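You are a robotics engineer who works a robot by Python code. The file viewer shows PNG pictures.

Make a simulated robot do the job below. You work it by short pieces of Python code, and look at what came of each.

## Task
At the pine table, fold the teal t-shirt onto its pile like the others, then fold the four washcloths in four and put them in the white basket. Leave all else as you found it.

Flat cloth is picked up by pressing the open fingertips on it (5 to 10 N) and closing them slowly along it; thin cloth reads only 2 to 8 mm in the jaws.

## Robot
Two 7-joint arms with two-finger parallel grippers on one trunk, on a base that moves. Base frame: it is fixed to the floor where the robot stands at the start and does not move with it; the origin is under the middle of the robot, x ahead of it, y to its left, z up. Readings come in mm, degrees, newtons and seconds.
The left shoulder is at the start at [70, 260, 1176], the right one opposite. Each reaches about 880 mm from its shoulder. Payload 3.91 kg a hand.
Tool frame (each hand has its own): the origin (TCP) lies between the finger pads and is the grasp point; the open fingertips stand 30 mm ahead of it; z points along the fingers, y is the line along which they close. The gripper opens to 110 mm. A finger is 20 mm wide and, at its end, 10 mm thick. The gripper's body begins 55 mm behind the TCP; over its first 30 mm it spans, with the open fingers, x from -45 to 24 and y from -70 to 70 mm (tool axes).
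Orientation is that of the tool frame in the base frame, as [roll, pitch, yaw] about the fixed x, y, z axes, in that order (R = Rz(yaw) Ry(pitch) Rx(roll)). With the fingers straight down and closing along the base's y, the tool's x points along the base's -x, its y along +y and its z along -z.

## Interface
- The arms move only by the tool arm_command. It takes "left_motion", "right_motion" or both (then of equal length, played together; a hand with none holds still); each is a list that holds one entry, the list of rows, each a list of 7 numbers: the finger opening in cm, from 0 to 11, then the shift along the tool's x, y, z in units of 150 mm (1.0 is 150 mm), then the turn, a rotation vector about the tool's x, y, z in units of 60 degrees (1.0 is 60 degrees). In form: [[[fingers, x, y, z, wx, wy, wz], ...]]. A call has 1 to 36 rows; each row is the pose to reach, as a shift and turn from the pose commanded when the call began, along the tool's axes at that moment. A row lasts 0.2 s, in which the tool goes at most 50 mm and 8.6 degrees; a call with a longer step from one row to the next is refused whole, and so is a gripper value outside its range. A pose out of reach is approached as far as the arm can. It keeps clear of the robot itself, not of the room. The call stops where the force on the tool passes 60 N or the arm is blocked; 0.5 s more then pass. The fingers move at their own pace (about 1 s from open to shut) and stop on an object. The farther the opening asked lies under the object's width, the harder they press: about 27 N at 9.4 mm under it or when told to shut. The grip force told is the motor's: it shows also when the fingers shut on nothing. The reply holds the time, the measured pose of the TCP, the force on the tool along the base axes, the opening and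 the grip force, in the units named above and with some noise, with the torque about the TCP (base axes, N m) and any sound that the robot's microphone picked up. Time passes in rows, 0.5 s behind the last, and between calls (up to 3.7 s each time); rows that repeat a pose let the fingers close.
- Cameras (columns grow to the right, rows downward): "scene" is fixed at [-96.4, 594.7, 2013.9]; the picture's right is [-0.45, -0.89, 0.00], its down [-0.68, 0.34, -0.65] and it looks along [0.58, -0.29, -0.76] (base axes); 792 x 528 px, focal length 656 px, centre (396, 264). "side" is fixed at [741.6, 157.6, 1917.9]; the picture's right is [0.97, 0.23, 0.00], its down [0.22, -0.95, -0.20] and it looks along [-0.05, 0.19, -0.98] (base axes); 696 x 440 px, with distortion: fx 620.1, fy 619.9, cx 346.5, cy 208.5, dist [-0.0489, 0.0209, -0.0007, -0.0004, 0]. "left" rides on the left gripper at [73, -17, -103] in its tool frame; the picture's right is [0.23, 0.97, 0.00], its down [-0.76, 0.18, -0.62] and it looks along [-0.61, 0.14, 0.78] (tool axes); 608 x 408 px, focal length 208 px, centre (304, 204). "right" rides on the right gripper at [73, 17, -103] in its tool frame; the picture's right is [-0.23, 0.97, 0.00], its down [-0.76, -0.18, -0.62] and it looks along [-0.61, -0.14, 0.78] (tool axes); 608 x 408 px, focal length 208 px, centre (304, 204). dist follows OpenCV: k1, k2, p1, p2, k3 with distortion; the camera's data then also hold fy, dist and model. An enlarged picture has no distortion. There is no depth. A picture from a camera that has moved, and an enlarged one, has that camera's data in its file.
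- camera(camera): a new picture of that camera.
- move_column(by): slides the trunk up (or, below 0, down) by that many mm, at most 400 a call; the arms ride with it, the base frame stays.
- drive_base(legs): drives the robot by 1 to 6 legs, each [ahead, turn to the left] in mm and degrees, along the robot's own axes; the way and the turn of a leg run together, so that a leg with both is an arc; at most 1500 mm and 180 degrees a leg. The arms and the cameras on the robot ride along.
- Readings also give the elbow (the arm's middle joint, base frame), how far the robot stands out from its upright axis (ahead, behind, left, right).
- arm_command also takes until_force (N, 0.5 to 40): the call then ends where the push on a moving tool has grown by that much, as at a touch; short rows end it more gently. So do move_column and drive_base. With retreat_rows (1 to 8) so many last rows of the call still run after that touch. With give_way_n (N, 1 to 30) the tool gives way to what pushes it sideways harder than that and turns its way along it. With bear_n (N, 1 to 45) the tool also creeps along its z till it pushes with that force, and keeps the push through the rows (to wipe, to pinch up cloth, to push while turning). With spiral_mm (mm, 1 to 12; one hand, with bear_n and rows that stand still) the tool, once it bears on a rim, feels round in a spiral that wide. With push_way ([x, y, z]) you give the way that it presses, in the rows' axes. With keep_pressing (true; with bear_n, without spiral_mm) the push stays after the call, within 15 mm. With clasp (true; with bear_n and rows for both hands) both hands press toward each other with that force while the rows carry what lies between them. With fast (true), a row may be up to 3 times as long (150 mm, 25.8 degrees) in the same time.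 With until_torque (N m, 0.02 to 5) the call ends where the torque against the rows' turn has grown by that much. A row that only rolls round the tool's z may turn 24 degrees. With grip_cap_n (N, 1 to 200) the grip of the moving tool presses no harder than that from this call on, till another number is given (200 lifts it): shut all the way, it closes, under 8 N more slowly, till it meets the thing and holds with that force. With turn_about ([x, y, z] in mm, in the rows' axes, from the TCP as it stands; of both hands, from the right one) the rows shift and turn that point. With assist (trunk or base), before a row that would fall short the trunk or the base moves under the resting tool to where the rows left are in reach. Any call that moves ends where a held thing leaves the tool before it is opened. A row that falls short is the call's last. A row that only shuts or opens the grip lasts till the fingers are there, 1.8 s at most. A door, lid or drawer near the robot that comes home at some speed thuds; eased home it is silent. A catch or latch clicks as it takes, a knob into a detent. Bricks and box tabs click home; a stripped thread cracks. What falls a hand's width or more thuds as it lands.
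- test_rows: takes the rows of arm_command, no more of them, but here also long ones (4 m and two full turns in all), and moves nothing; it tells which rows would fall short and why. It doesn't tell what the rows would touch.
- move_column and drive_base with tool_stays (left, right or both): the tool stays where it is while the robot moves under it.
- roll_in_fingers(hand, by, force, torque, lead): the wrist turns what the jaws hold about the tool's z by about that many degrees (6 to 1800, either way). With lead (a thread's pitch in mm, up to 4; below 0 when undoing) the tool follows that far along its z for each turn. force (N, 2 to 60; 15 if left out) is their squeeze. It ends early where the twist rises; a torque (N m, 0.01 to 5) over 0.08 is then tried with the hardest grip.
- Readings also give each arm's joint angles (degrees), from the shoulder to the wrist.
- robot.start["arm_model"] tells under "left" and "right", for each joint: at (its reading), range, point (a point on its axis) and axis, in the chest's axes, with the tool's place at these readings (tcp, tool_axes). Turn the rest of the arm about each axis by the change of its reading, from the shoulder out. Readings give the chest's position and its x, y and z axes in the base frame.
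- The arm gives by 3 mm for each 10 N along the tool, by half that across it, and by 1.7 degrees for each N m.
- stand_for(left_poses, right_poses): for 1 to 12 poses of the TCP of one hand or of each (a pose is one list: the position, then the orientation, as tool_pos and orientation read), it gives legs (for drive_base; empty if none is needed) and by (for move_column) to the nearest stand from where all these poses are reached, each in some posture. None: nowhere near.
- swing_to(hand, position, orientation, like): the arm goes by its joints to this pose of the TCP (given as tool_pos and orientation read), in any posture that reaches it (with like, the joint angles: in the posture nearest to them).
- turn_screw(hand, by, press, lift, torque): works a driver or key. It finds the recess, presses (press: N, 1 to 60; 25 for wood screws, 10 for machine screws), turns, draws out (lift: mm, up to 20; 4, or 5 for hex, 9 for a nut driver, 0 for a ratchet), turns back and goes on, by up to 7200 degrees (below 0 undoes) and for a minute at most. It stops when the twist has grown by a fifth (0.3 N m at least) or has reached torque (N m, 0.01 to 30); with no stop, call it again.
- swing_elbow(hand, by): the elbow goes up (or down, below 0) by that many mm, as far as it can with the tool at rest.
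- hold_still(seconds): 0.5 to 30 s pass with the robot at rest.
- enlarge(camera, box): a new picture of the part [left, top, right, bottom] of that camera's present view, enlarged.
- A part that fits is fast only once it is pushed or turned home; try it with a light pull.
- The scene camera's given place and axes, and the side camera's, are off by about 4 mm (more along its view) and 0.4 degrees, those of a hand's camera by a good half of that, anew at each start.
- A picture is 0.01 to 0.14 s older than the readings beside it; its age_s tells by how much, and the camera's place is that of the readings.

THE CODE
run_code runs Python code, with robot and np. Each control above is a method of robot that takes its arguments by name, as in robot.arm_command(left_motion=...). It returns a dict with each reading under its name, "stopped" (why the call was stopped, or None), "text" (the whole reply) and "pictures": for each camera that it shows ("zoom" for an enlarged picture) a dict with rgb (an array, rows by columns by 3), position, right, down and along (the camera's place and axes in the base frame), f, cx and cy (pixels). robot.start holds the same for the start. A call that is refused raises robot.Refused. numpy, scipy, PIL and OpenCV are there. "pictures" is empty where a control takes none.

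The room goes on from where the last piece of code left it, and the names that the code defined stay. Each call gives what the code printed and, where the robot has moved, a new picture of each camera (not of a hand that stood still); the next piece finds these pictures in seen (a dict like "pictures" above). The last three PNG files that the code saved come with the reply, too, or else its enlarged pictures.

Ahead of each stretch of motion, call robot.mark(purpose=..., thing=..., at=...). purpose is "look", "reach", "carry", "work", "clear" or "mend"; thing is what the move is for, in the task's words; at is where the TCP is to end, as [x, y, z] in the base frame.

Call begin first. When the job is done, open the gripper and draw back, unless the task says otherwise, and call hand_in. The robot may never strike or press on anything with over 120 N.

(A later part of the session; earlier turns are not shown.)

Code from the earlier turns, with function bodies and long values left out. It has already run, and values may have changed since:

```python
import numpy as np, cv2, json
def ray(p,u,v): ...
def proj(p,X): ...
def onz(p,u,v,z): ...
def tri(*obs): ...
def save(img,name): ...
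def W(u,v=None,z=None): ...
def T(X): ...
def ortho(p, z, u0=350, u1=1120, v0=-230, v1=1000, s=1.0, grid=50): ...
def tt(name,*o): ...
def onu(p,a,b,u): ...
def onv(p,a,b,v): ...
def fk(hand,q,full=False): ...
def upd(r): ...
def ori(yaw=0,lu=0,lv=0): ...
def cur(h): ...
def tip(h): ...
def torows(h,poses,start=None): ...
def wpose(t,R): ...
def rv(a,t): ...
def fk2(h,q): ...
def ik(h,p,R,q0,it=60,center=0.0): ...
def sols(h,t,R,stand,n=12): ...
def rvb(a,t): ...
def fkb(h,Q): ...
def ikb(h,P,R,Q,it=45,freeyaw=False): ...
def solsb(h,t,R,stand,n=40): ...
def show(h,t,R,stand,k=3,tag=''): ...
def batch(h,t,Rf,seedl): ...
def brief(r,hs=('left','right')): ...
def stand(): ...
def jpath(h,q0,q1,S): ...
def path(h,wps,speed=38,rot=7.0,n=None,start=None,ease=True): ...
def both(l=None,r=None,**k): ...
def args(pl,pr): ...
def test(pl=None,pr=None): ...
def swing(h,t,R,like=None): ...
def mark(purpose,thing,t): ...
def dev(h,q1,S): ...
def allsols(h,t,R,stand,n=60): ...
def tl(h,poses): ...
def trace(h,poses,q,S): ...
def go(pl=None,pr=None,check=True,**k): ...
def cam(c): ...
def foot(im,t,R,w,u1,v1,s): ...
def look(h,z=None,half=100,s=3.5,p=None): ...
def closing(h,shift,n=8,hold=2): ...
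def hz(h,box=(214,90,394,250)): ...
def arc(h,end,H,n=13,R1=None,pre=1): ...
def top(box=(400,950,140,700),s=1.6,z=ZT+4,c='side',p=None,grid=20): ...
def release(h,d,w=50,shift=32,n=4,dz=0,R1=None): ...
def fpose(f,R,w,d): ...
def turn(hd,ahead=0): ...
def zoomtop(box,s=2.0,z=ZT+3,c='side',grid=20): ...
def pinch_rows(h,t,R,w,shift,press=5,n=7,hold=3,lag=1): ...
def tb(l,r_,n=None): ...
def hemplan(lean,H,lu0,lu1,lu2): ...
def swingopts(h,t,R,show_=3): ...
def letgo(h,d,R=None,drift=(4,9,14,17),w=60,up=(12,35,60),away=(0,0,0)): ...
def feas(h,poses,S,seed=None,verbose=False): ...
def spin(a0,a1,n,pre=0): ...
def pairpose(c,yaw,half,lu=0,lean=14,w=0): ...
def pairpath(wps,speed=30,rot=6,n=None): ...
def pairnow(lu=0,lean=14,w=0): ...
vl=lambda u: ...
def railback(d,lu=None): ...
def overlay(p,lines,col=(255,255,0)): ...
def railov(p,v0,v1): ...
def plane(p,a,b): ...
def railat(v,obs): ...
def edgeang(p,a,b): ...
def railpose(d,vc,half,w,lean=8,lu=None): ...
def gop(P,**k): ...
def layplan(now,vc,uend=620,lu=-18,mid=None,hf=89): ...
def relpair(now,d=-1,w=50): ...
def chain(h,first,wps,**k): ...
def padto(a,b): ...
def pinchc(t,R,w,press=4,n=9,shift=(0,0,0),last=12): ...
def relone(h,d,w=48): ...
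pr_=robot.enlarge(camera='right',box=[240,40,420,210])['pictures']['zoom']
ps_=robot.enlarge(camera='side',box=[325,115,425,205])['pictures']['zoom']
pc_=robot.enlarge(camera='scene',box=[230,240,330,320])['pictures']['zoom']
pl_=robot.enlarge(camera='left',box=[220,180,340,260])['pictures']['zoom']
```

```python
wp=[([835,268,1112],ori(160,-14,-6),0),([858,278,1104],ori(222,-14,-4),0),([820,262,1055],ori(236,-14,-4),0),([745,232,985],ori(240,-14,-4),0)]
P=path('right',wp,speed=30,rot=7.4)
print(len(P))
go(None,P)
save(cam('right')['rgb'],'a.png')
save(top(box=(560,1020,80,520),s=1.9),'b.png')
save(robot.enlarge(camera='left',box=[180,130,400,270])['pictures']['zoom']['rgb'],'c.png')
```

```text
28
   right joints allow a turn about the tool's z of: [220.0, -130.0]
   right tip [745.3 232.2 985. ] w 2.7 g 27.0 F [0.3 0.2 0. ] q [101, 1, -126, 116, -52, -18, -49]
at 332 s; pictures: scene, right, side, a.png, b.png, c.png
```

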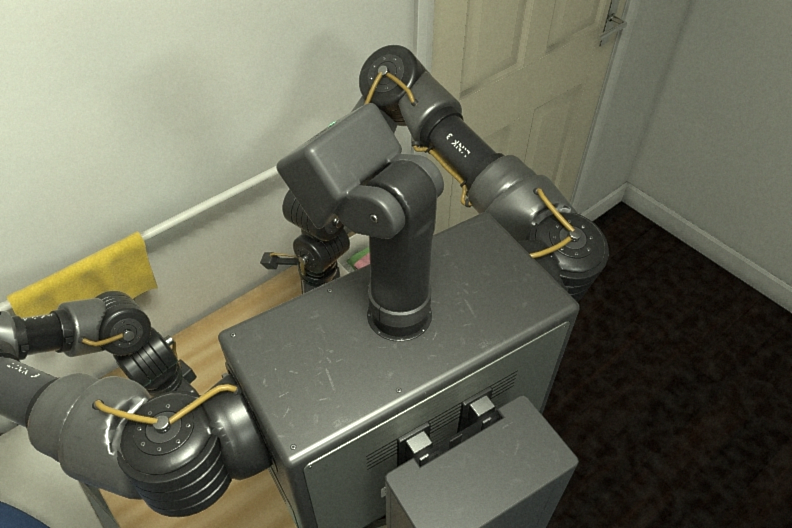

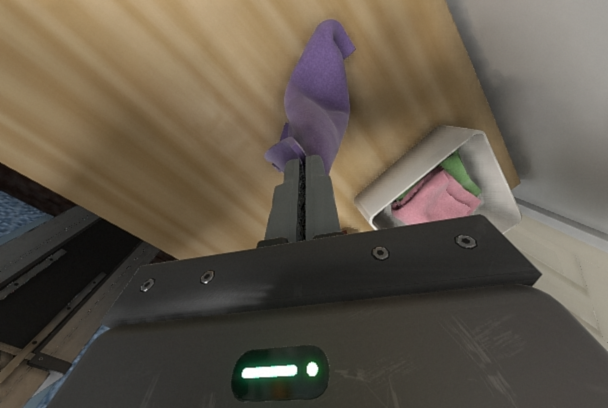

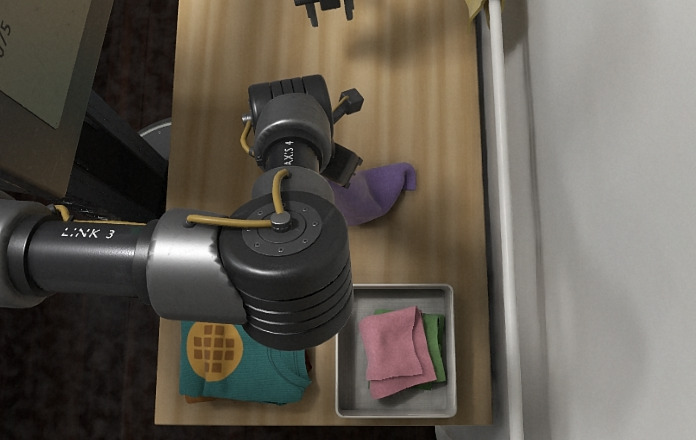

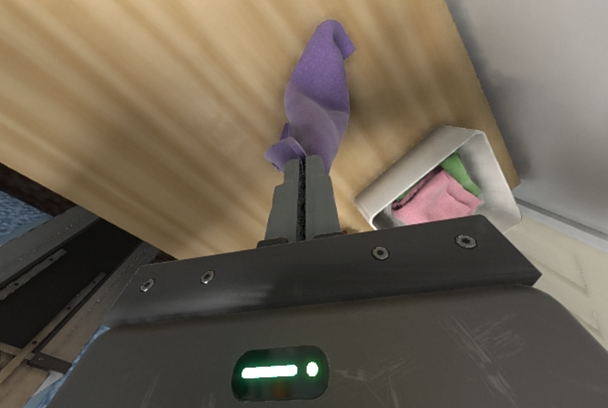

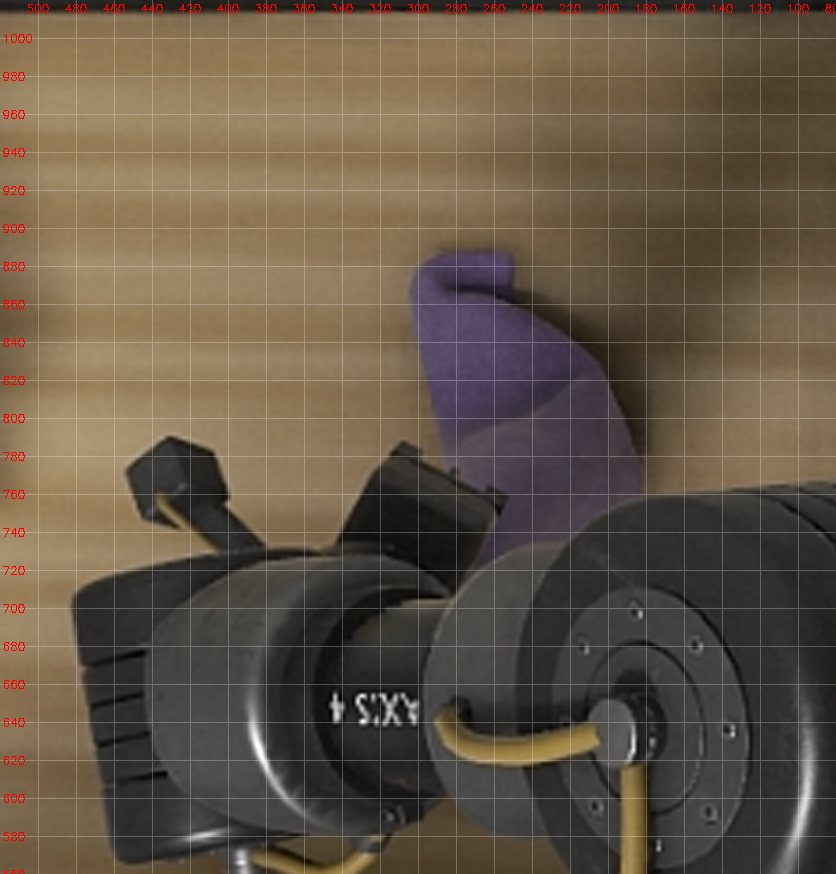

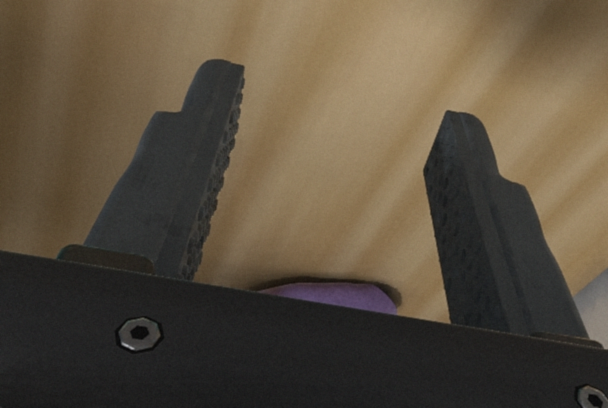

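```python
pr_=robot.enlarge(camera='right',box=[225,10,395,200])['pictures']['zoom'];save(pr_['rgb'],'a.png')
ps_=robot.enlarge(camera='side',box=[315,145,435,240])['pictures']['zoom'];save(ps_['rgb'],'b.png')
print(T(pr_['position']).round())
```

```text
[ 764.  277. 1130.]
at 332 s; pictures: a.png, b.png
```

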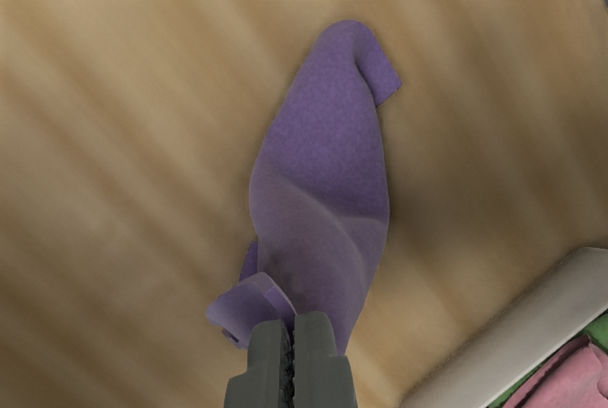

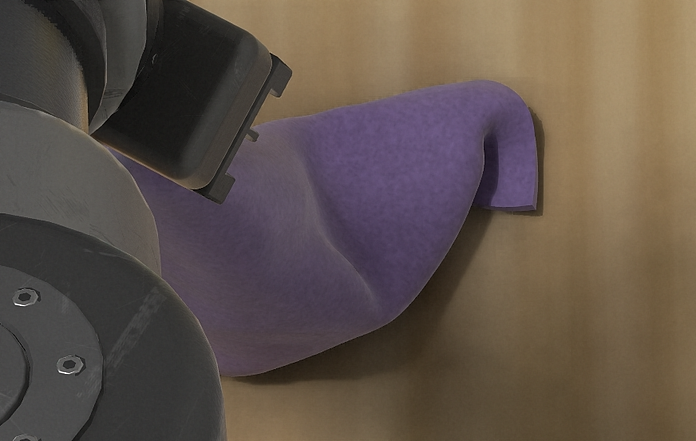

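```python
mark('mend','purple washcloth',[790,325,1112])
for v1,lv in ((330,-8),(325,-12),(315,-14)):
    P=path('right',[([775,275,1060],ori(205,-10,-6),0),([790,v1,1112],ori(150,-6,lv),0)],speed=26,rot=7.2)
    r=robot.test_rows(**args(None,P));print(v1,lv,r['text'][:100])
    if 'every row is in reach' in r['text']: break
go(None,P)
pr_=robot.enlarge(camera='right',box=[215,30,405,220])['pictures']['zoom'];save(pr_['rgb'],'a.png')
pc_=robot.enlarge(camera='scene',box=[190,250,310,345])['pictures']['zoom'];save(pc_['rgb'],'b.png')
pl_=robot.enlarge(camera='left',box=[200,150,380,270])['pictures']['zoom'];save(pl_['rgb'],'c.png')
print(T(pr_['position']).round())
```

```text
330 -8 every row is in reach
   right joints allow a turn about the tool's z of: [140.0, -220.0]
   right tip [ 789.9  329.2 1112.3] w 2.7 g 26.8 F [ 0.1  0.2 -0.3] q [106, -3, -104, 97, -66, 7, 33]
[ 831.  259. 1242.]
at 336 s; pictures: scene, right, side, a.png, b.png, c.png
```

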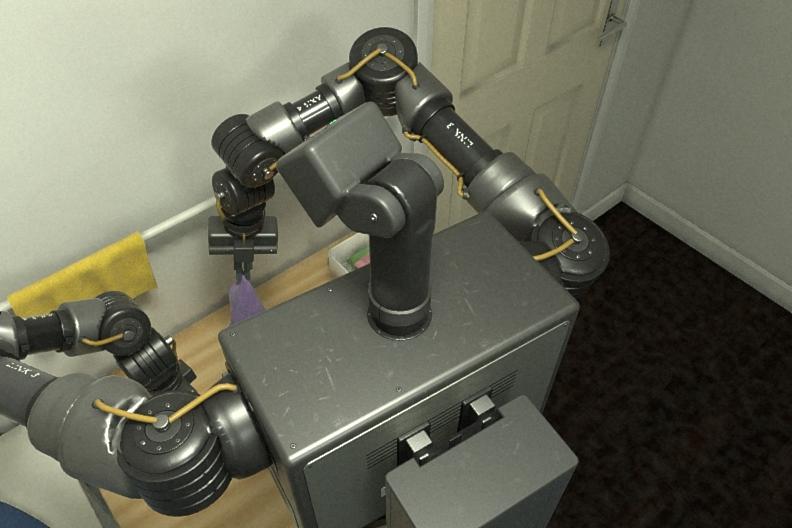

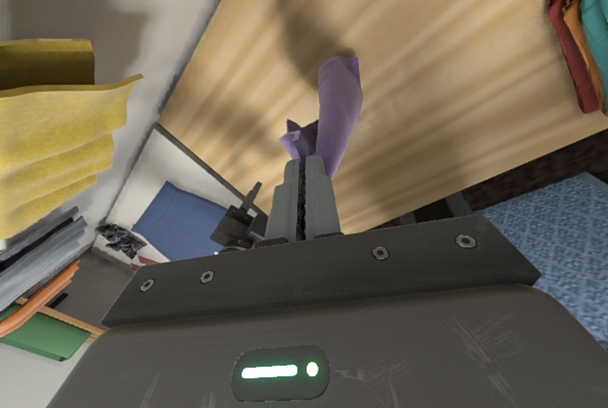

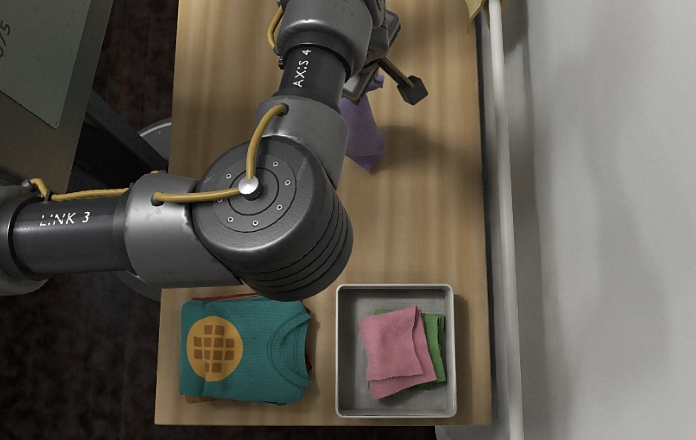

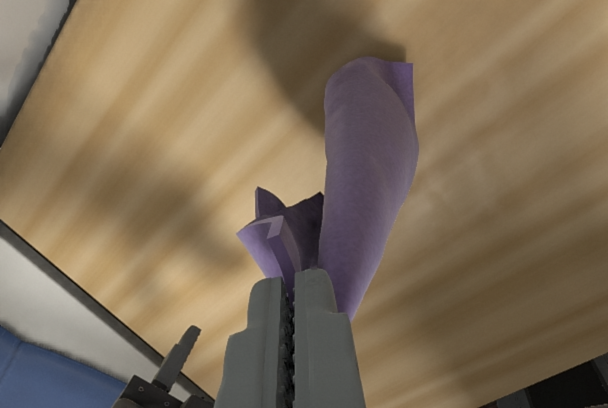

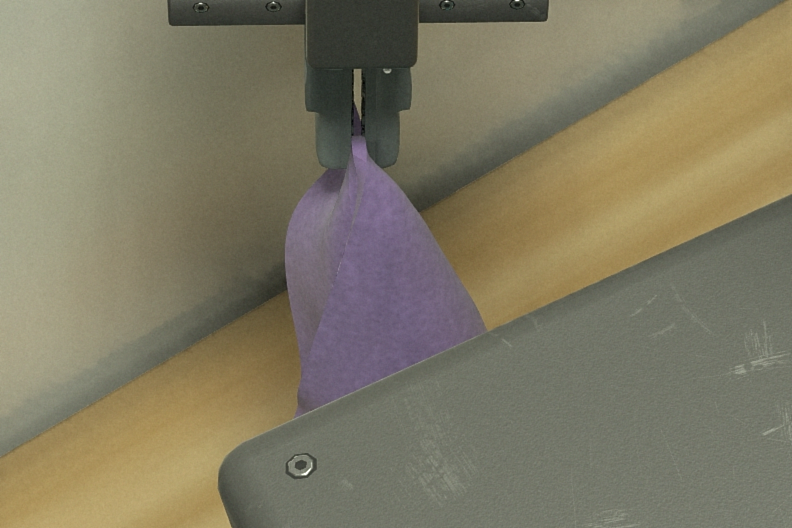

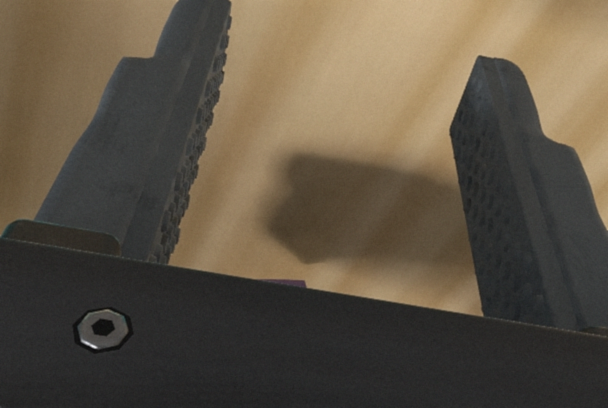

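```python
ps_=robot.enlarge(camera='side',box=[325,55,415,180])['pictures']['zoom'];save(ps_['rgb'],'a.png')
for nm,(x,y) in dict(c1=(258,188),c2=(322,193),D=(412,62)).items():
    print(nm,[T(onz(pr_,x,y,z)).round() for z in (800,880,950)])
for lean in (30,40,50):
    P=path('left',[([775,470,900],ori(272,-4,lean),40)],start=(*cur('left'),50))
    tl('left',P)
```

```text
c1 [array([809., 435., 800.]), array([813., 403., 880.]), array([817., 375., 950.])]
c2 [array([765., 389., 800.]), array([777., 366., 880.]), array([787., 345., 950.])]
D [array([795., 268., 800.]), array([801., 267., 880.]), array([807., 265., 950.])]
TEST every row is in reach
TEST every row is in reach
TEST every row is in reach
at 339 s; pictures: scene, side, a.png
```

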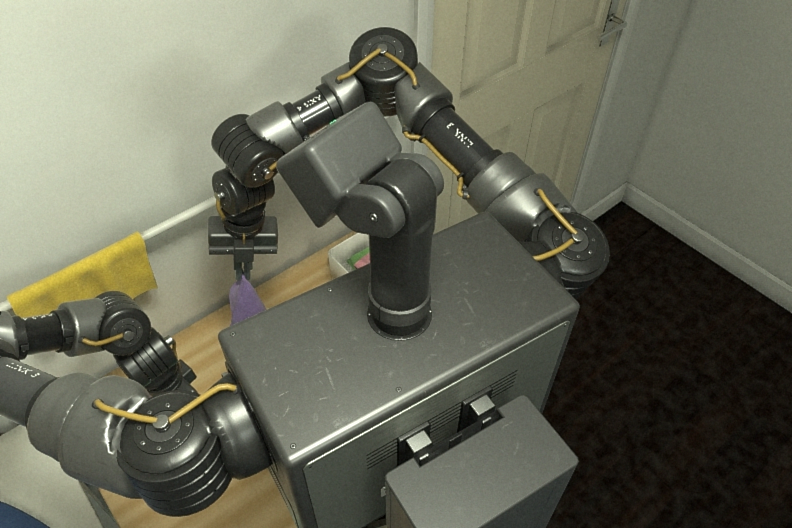

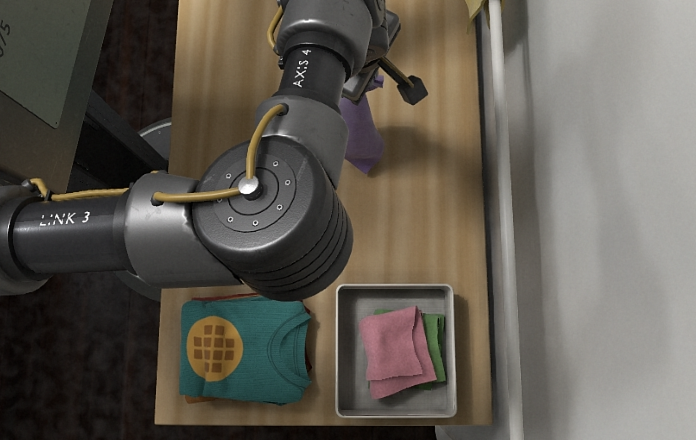

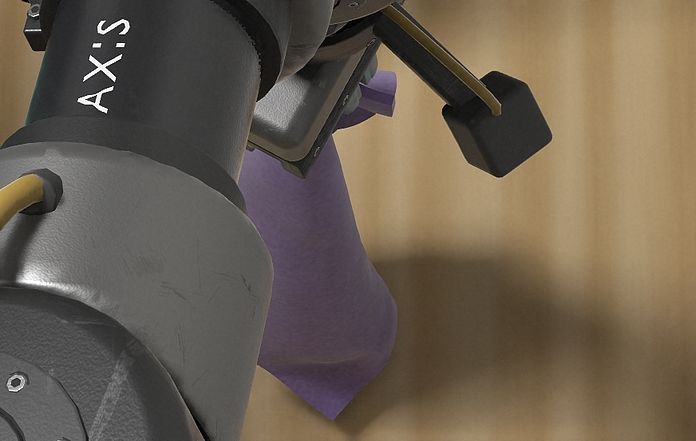

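```python
pl0=cam('left')
mark('reach','purple washcloth',[805,395,885])
go(path('left',[([795,468,905],ori(272,-4,45),40)],start=(*cur('left'),50),speed=30),None)
pl_=cam('left');pz_=robot.enlarge(camera='left',box=[174,60,434,250])['pictures']['zoom'];save(pz_['rgb'],'a.png')
pr_=robot.enlarge(camera='right',box=[215,30,405,220])['pictures']['zoom'];save(pr_['rgb'],'b.png')
print(T(pz_['position']).round())
```

```text
left joints allow a turn about the tool's z of: [230.0, -130.0]
   left tip [795.3 467.4 904.1] w 40.2 g 0.1 F [-0.5 -0.4 -0.5] q [69, 54, -114, 104, -14, 4, 50]
[769. 612. 946.]
at 342 s; pictures: scene, left, side, a.png, b.png
```

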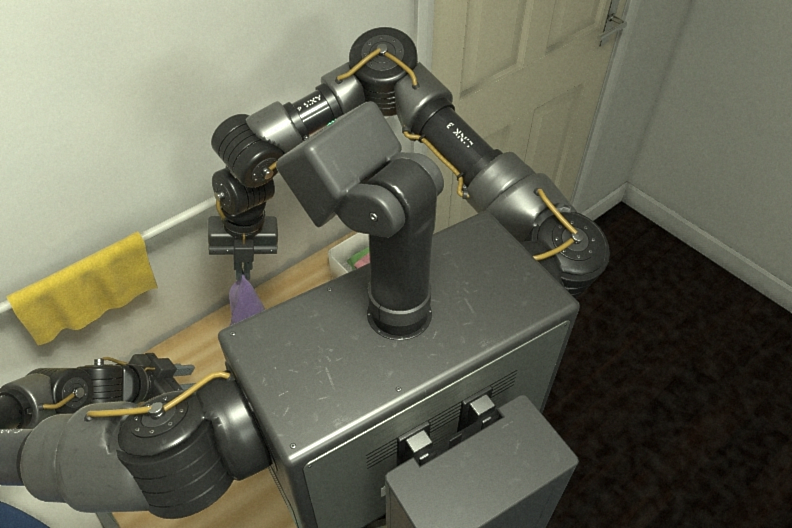

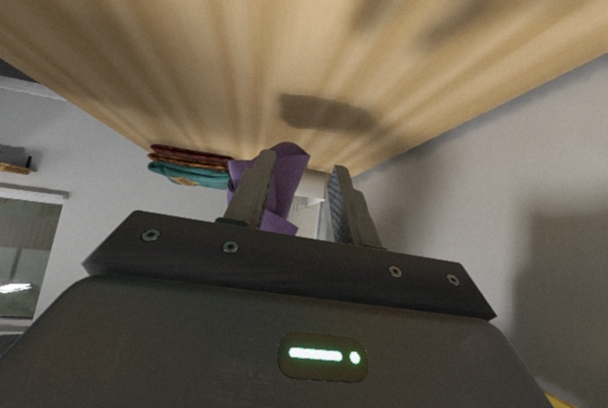

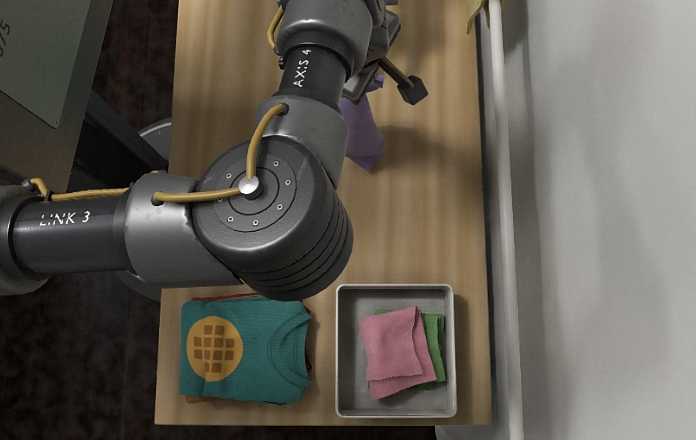

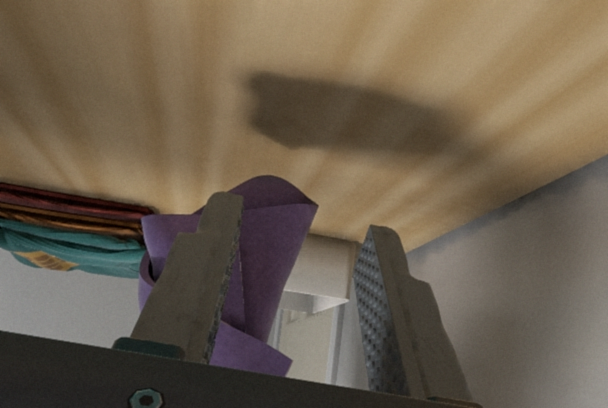

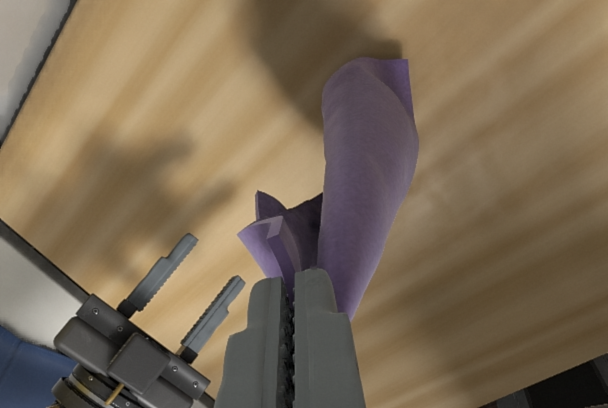

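```python
for ln,lp in dict(a=(292,360),b=(318,205),c=(142,217)).items():
    for rn,rp in dict(c1=(258,191),c2=(323,195),D=(408,59)).items():
        tt(ln+rn,(pz_,*lp),(pr_,*rp))
save(robot.enlarge(camera='left',box=[220,125,330,245])['pictures']['zoom']['rgb'],'a.png')
pr2=robot.enlarge(camera='right',box=[270,105,340,175])['pictures']['zoom'];save(pr2['rgb'],'b.png')
```

```text
ac1 [814. 378. 946.] [1.7, 1.7]
ac2 [802. 349. 947.] [15.7, 15.7]
aD [821. 268. 946.] [11.2, 11.2]
bc1 [811. 408. 870.] [0.7, 0.7]
bc2 [795. 376. 862.] [22.0, 22.0]
bD [819. 273. 823.] [18.4, 18.4]
cc1 [773. 409. 888.] [40.4, 40.4]
cc2 [750. 372. 877.] [25.1, 25.1]
cD [756. 276. 853.] [47.7, 47.7]
at 342 s; pictures: a.png, b.png
```

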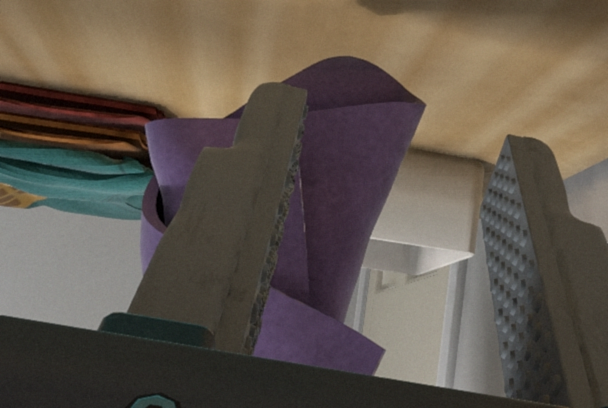

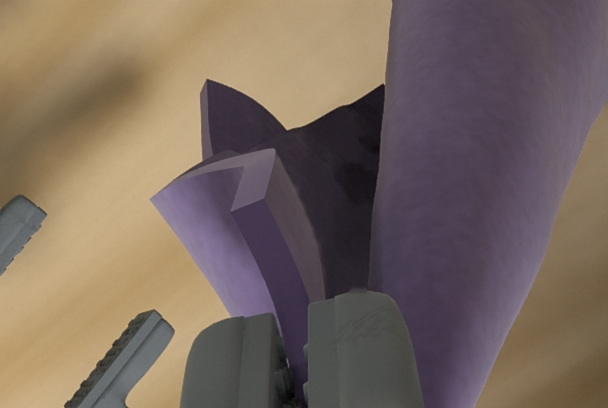

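```python
Xa=tt('a-(152,200)',(pz_,292,360),(pr2,152,200))
pc_=robot.enlarge(camera='scene',box=[190,250,310,345])['pictures']['zoom']
im=pc_['rgb'].copy()
for nm,X in dict(a1=(814,378,946),b1=(811,408,870),a2=Xa,c=(750,372,877)).items():
    q=proj(pc_,W(np.array(X,float)));cv2.circle(im,tuple(q.round().astype(int)),4,(255,255,0),1);cv2.putText(im,nm,tuple((q+5).round().astype(int)),0,.5,(255,255,0),1);print(nm,q.round())
save(im,'a.png')
# earlier left-camera view, before the tilt
im=cv2.resize(pl0['rgb'][150:270,200:380],None,fx=4,fy=4,interpolation=cv2.INTER_CUBIC)
for nm,X in dict(a1=(814,378,946),b1=(811,408,870),a2=Xa,c=(750,372,877),D=(795,268,800)).items():
    q=(proj(pl0,W(np.array(X,float)))-[200,150])*4;cv2.circle(im,tuple(q.round().astype(int)),4,(255,255,0),1);cv2.putText(im,nm,tuple((q+5).round().astype(int)),0,.5,(255,255,0),1)
save(im,'b.png')
```

```text
a-(152,200) [805. 412. 946.] [0.7, 0.7]
a1 [288. 473.]
b1 [260. 641.]
a2 [216. 541.]
c [431. 687.]
at 342 s; pictures: a.png, b.png
```

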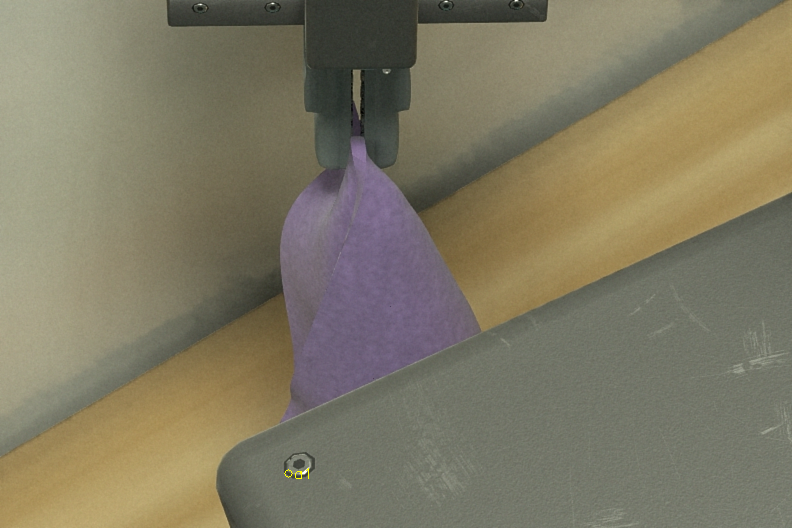

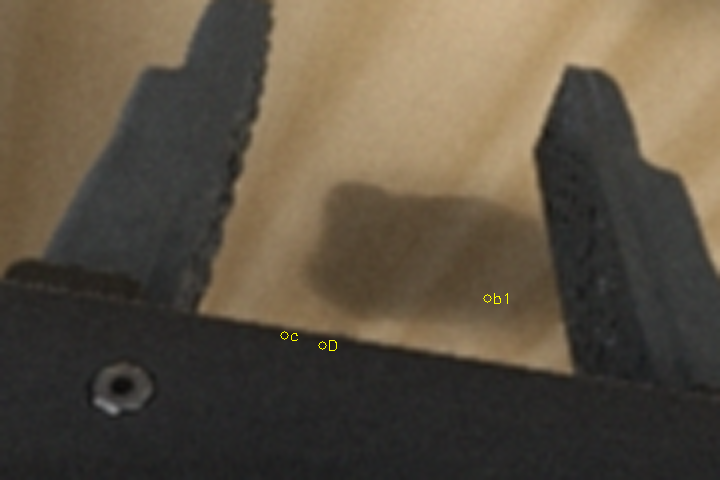

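```python
def edge_dir(pA,a0,a1,pB,b0,b1):
    nA=np.cross(ray(pA,*a0)[1],ray(pA,*a1)[1]);nB=np.cross(ray(pB,*b0)[1],ray(pB,*b1)[1]);d=np.cross(nA,nB);d/=np.linalg.norm(d)
    X=np.array(tri((pA,*a0),(pB,*b0))[0]);q=proj(pA,X+5*d)-proj(pA,X)
    if q@(np.array(a1)-a0)<0:d=-d
    qb=proj(pB,X+5*d)-proj(pB,X)
    return T(d),qb@(np.array(b1)-b0)>0
pl2=robot.enlarge(camera='left',box=[220,125,330,245])['pictures']['zoom']
e1=edge_dir(pl2,(384,350),(272,288),pr2,(152,200),(200,166));e2=edge_dir(pl2,(384,350),(374,376),pr2,(152,200),(230,315))
print(e1,e2,np.degrees(np.arccos(e1[0]@e2[0])));nn=np.cross(e1[0],e2[0]);print(nn/np.linalg.norm(nn))
e1=edge_dir(pl2,(384,350),(272,288),pr2,(208,80),(250,98));e2=edge_dir(pl2,(384,350),(374,376),pr2,(208,80),(205,160))
print(e1,e2,np.degrees(np.arccos(e1[0]@e2[0])));nn=np.cross(e1[0],e2[0]);print(nn/np.linalg.norm(nn))
save(pl2['rgb'],'a.png');save(robot.enlarge(camera='right',box=[270,105,340,175])['pictures']['zoom']['rgb'].astype(float).__mul__(1.6).clip(0,255),'b.png')
```

```text
(array([-0.13770991, -0.98215803, -0.12806871]), np.True_) (array([-0.15694373, -0.41500453,  0.89618073]), np.True_) 71.67298752949536
[-0.98321129  0.15118084 -0.10217594]
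(array([-0.88024312, -0.29138609, -0.37452129]), np.True_) (array([-0.24190647, -0.06024758,  0.96842733]), np.True_) 97.59701984237664
[-0.30744891  0.95140162 -0.01761023]
at 342 s; pictures: a.png, b.png
```

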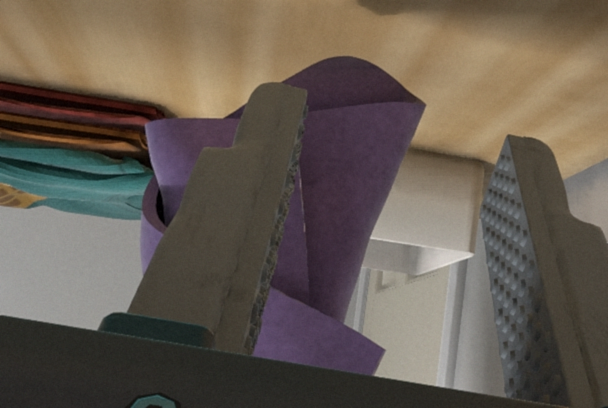

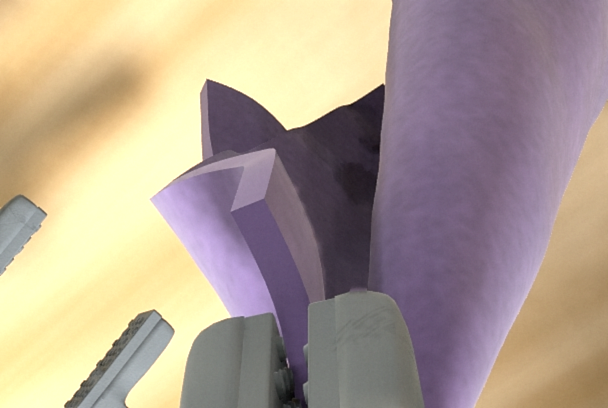

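```python
t=tip('right')
wr=[([795,325,1112],ori(216,-6,-8),0)]
wl=[([768,452,955],ori(272,-2,66),40)]
pr=path('right',wr,rot=6);pl=path('left',wl,start=(*cur('left'),40),n=len(pr))
go(pl,pr)
pl2=robot.enlarge(camera='left',box=[194,90,414,250])['pictures']['zoom'];save(pl2['rgb'],'a.png')
pr2=robot.enlarge(camera='right',box=[215,30,405,220])['pictures']['zoom'];save(pr2['rgb'],'b.png')
pc_=robot.enlarge(camera='scene',box=[150,250,310,390])['pictures']['zoom'];save(pc_['rgb'],'c.png')
print(T(pl2['position']).round(),T(pr2['position']).round())
```

```text
left joints allow a turn about the tool's z of: [230.0, -130.0] / right joints allow a turn about the tool's z of: [210.0, -150.0]
   left tip [768.8 452.6 955.1] w 40.2 g 0.0 F [-0.4 -0.5 -0.9] q [62, 59, -111, 104, 1, 22, 49]
   right tip [ 795.6  325.3 1111.8] w 2.7 g 27.6 F [-0.   0.4 -0.2] q [112, -4, -113, 97, -55, 12, -31]
[746. 603. 943.] [ 852.  334. 1254.]
at 346 s; pictures: scene, right, left, side, a.png, b.png, c.png
```

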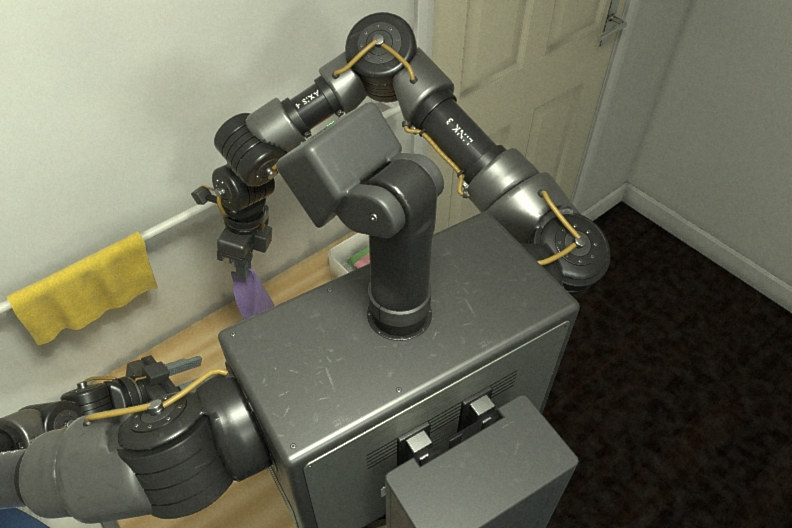

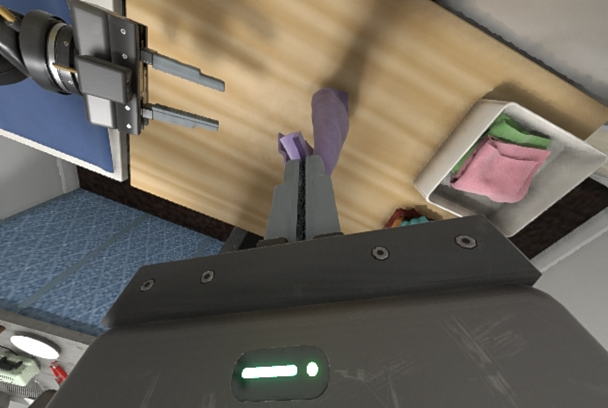

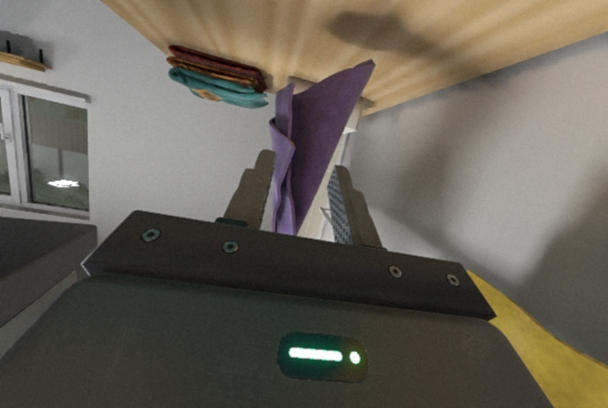

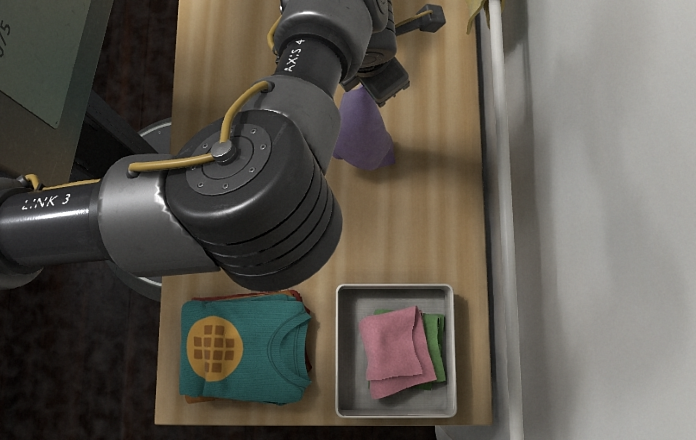

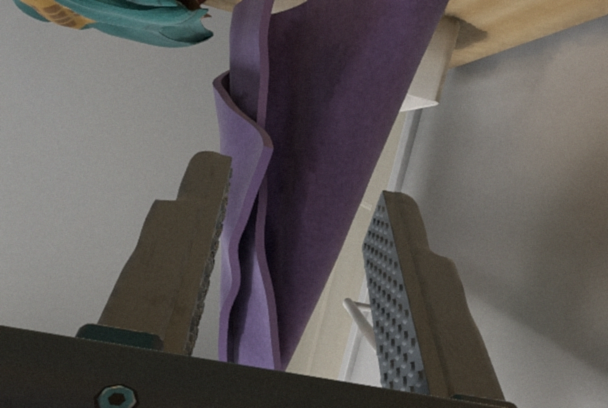

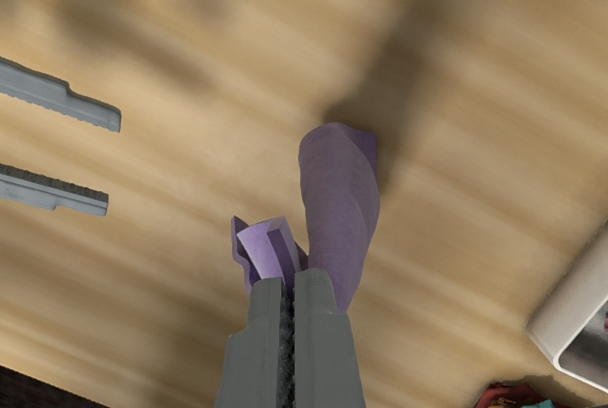

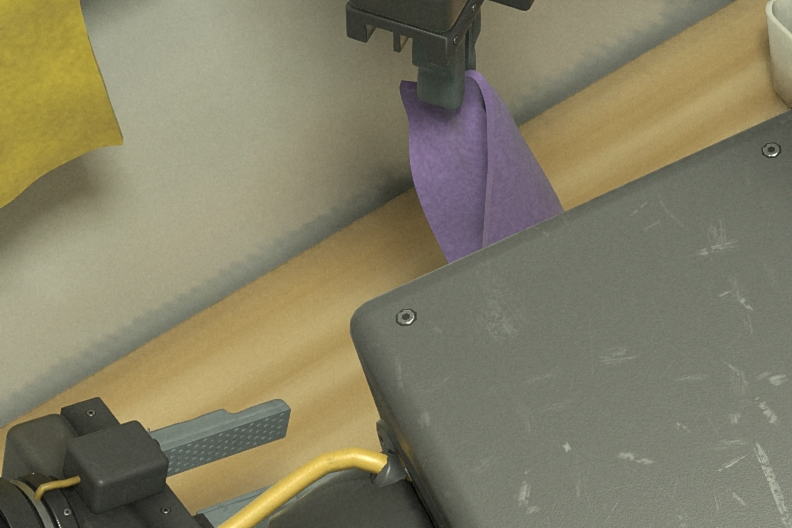

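```python
XA=tt('A',(pl2,268,148),(pr2,234,217))
pr3=robot.enlarge(camera='right',box=[265,115,335,185])['pictures']['zoom'];save((pr3['rgb'].astype(float)*1.3).clip(0,255),'a.png')
pl3=robot.enlarge(camera='left',box=[220,50,400,240])['pictures']['zoom'];save((pl3['rgb'].astype(float)*1.5).clip(0,255),'b.png')
tt('Chem',(pl2,272,360),(pc_,425,200))
tt('Ahem',(pl2,232,350),(pc_,484,240))
for z in (1030,1000,970,940,910): print(z,proj(pl2,W(np.array([770,355,z]))).round(),proj(pc_,W(np.array([770,355,z]))).round())
```

```text
A [765. 372. 940.] [5.5, 5.5]
Chem [ 788.  351. 1047.] [5.4, 5.4]
Ahem [ 761.  342. 1044.] [2.6, 2.6]
1030 [251. 333.] [452. 255.]
1000 [263. 275.] [463. 291.]
970 [275. 214.] [473. 325.]
940 [289. 149.] [483. 358.]
910 [303.  81.] [492. 390.]
at 346 s; pictures: a.png, b.png
```

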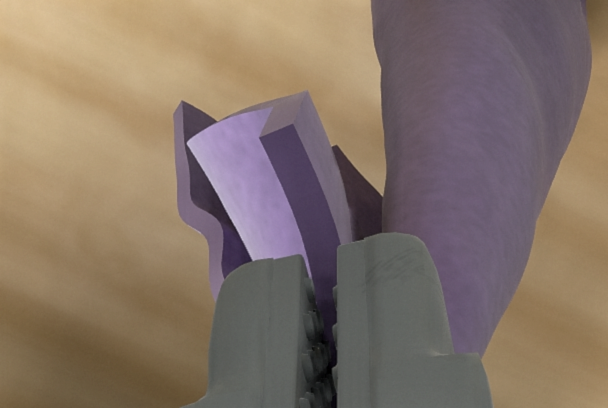

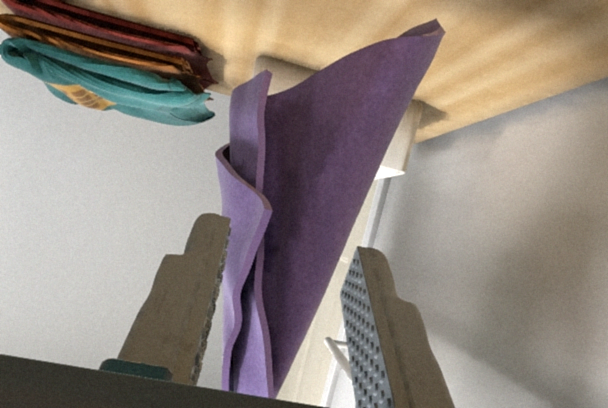

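```python
for i in range(2):
    pl3=robot.enlarge(camera='left',box=[220,50,400,240])['pictures']['zoom'];pr3=robot.enlarge(camera='right',box=[265,115,335,185])['pictures']['zoom']
    save(np.hstack([pl3['rgb'],pr3['rgb']]),f'a{i}.png')
tt('C',(pl3,268,72),(pr3,335,148))
tt('A',(pl3,269,209),(pr3,181,101))
for v in (360,372,385): 
    o,d=ray(pl3,269,209);o=T(o);d=T(d);print(o+d*(v-o[1])/d[1])
for z in (930,940,950): print(T(onz(pr3,181,101,z)))
# the left fingertips as the right camera sees them, against their told place
tl_=tip('left');Rl=cur('left')[1]
for s in (-1,1): print(proj(pr2,W(tl_+s*20*Rl[:,1]+10*Rl[:,0]*-1)).round())
```

```text
C [754. 328. 868.] [3.2, 3.2]
A [766. 370. 940.] [3.3, 3.3]
[763.99877354 360.         940.31227384]
[763.07090575 372.         940.49457001]
[762.06571563 385.         940.69205752]
[767.35435036 370.84829173 930.        ]
[769.96394052 369.70121504 940.        ]
[772.57353068 368.55413834 950.        ]
[106. 207.]
[116. 142.]
at 346 s; pictures: a0.png, a1.png
```

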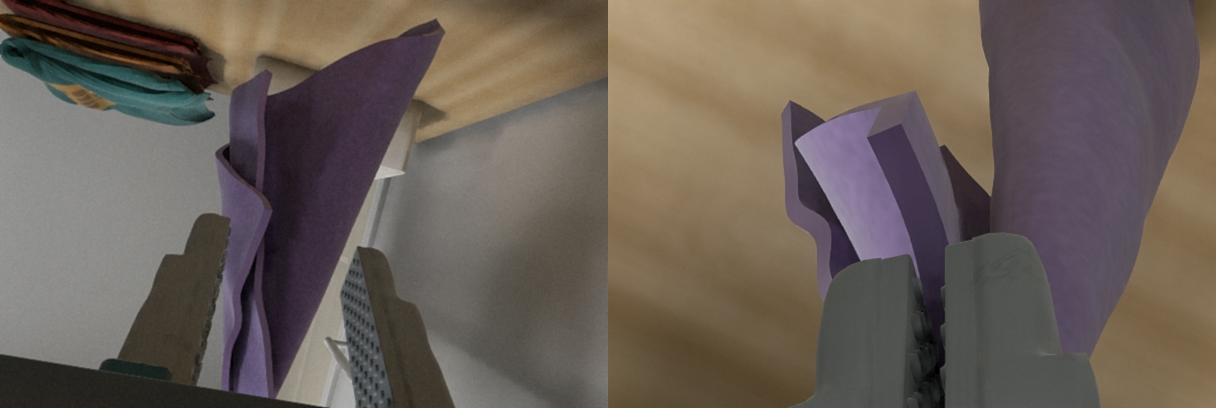

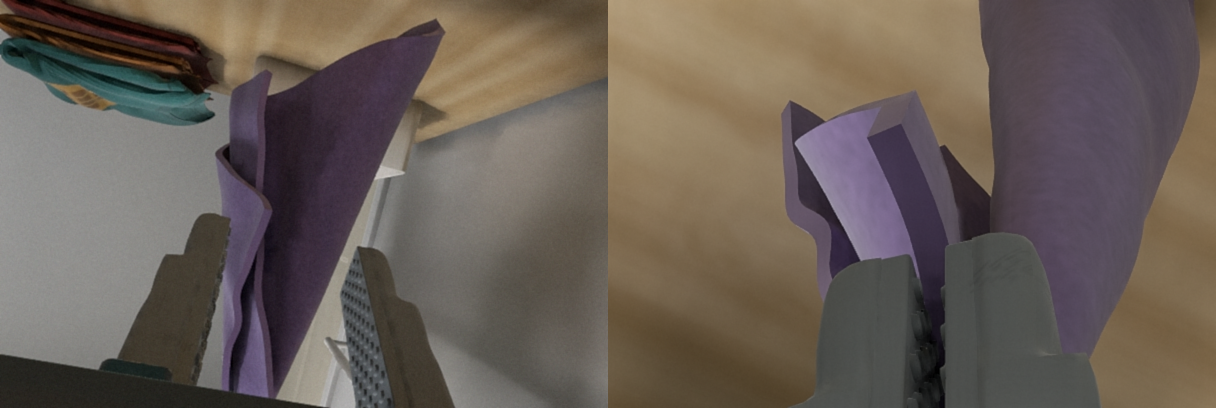

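```python
R=ori(270,-4,70);t=np.array([757,349,952.])
mark('reach','purple washcloth',t)
P=path('left',[([759,395,965],R,38),(t,R,36)],start=(*cur('left'),40),speed=24)
go(P+[(t,R,16),(t,R,0),(t,R,0)],None)
save(np.hstack([hz('left',(214,80,394,240)),hz('right',(215,70,375,210))]),'a.png')
```

```text
left joints allow a turn about the tool's z of: [230.0, -130.0]
   left tip [756.5 349.1 952.7] w 3.9 g 26.3 F [-0.7 -0.7 -0.7] q [56, 47, -109, 105, 7, 11, 46]
at 354 s; pictures: scene, left, side, a.png
```

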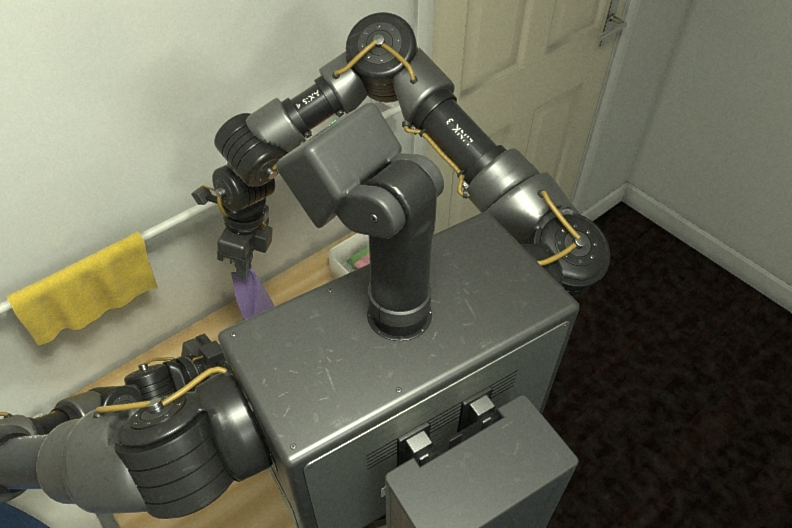

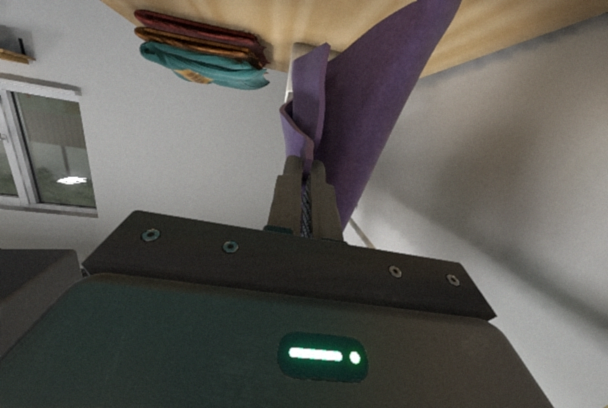

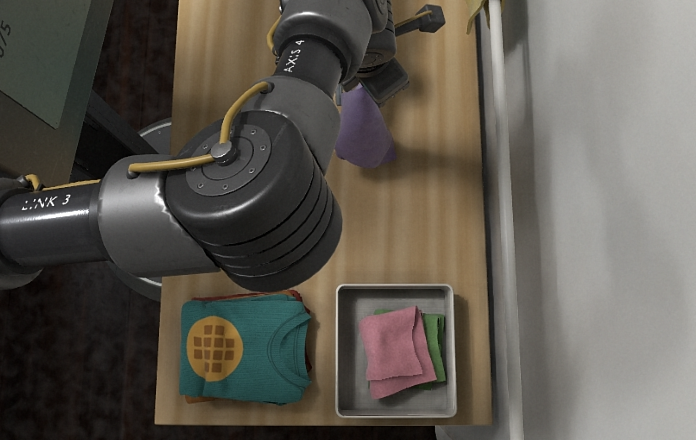

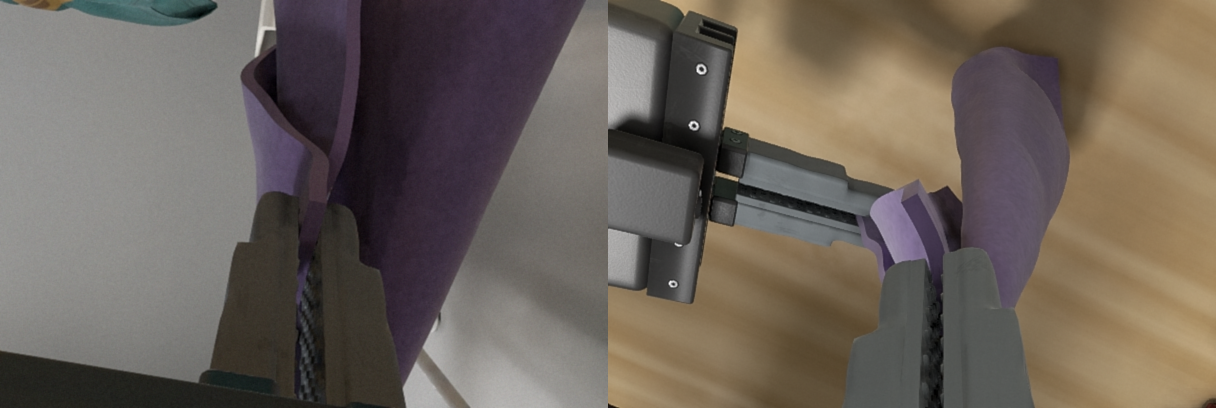

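```python
L,Rr=pairpose([785,238,1075],0,90,-12,14,0)
wl=[([772,352,1000],ori(270,-8,44),0),L]
wr=[([792,232,1118],ori(150,-9,-10),0),Rr]
pr=path('right',wr,rot=7);pl=path('left',wl,n=len(pr))
print(len(pr),[int(np.linalg.norm(a[0]-b[0])) for a,b in zip(pl,pr)])
mark('work','purple washcloth',Rr[0])
go(pl,pr)
save(np.hstack([hz('left',(194,40,414,240)),hz('right',(194,40,414,240))]),'a.png')
save(robot.enlarge(camera='side',box=[290,60,450,260])['pictures']['zoom']['rgb'],'b.png')
```

```text
22 [164, 163, 162, 162, 161, 160, 160, 161, 161, 162, 164, 165, 166, 166, 167, 167, 168, 169, 171, 173, 177, 180]
   left joints allow a turn about the tool's z of: [280.0, -60.0] / right joints allow a turn about the tool's z of: [90.0, -250.0]
   left tip [ 785.5  326.2 1075.1] w 3.9 g 26.6 F [-0.1 -3.8 -1.2] q [105, 16, -112, 121, -59, -13, 111]
   right tip [ 785.2  148.9 1075.1] w 2.7 g 27.4 F [0.3 3.7 0.7] q [100, 29, -106, 117, -60, -6, 78]
at 360 s; pictures: scene, right, left, side, a.png, b.png
```

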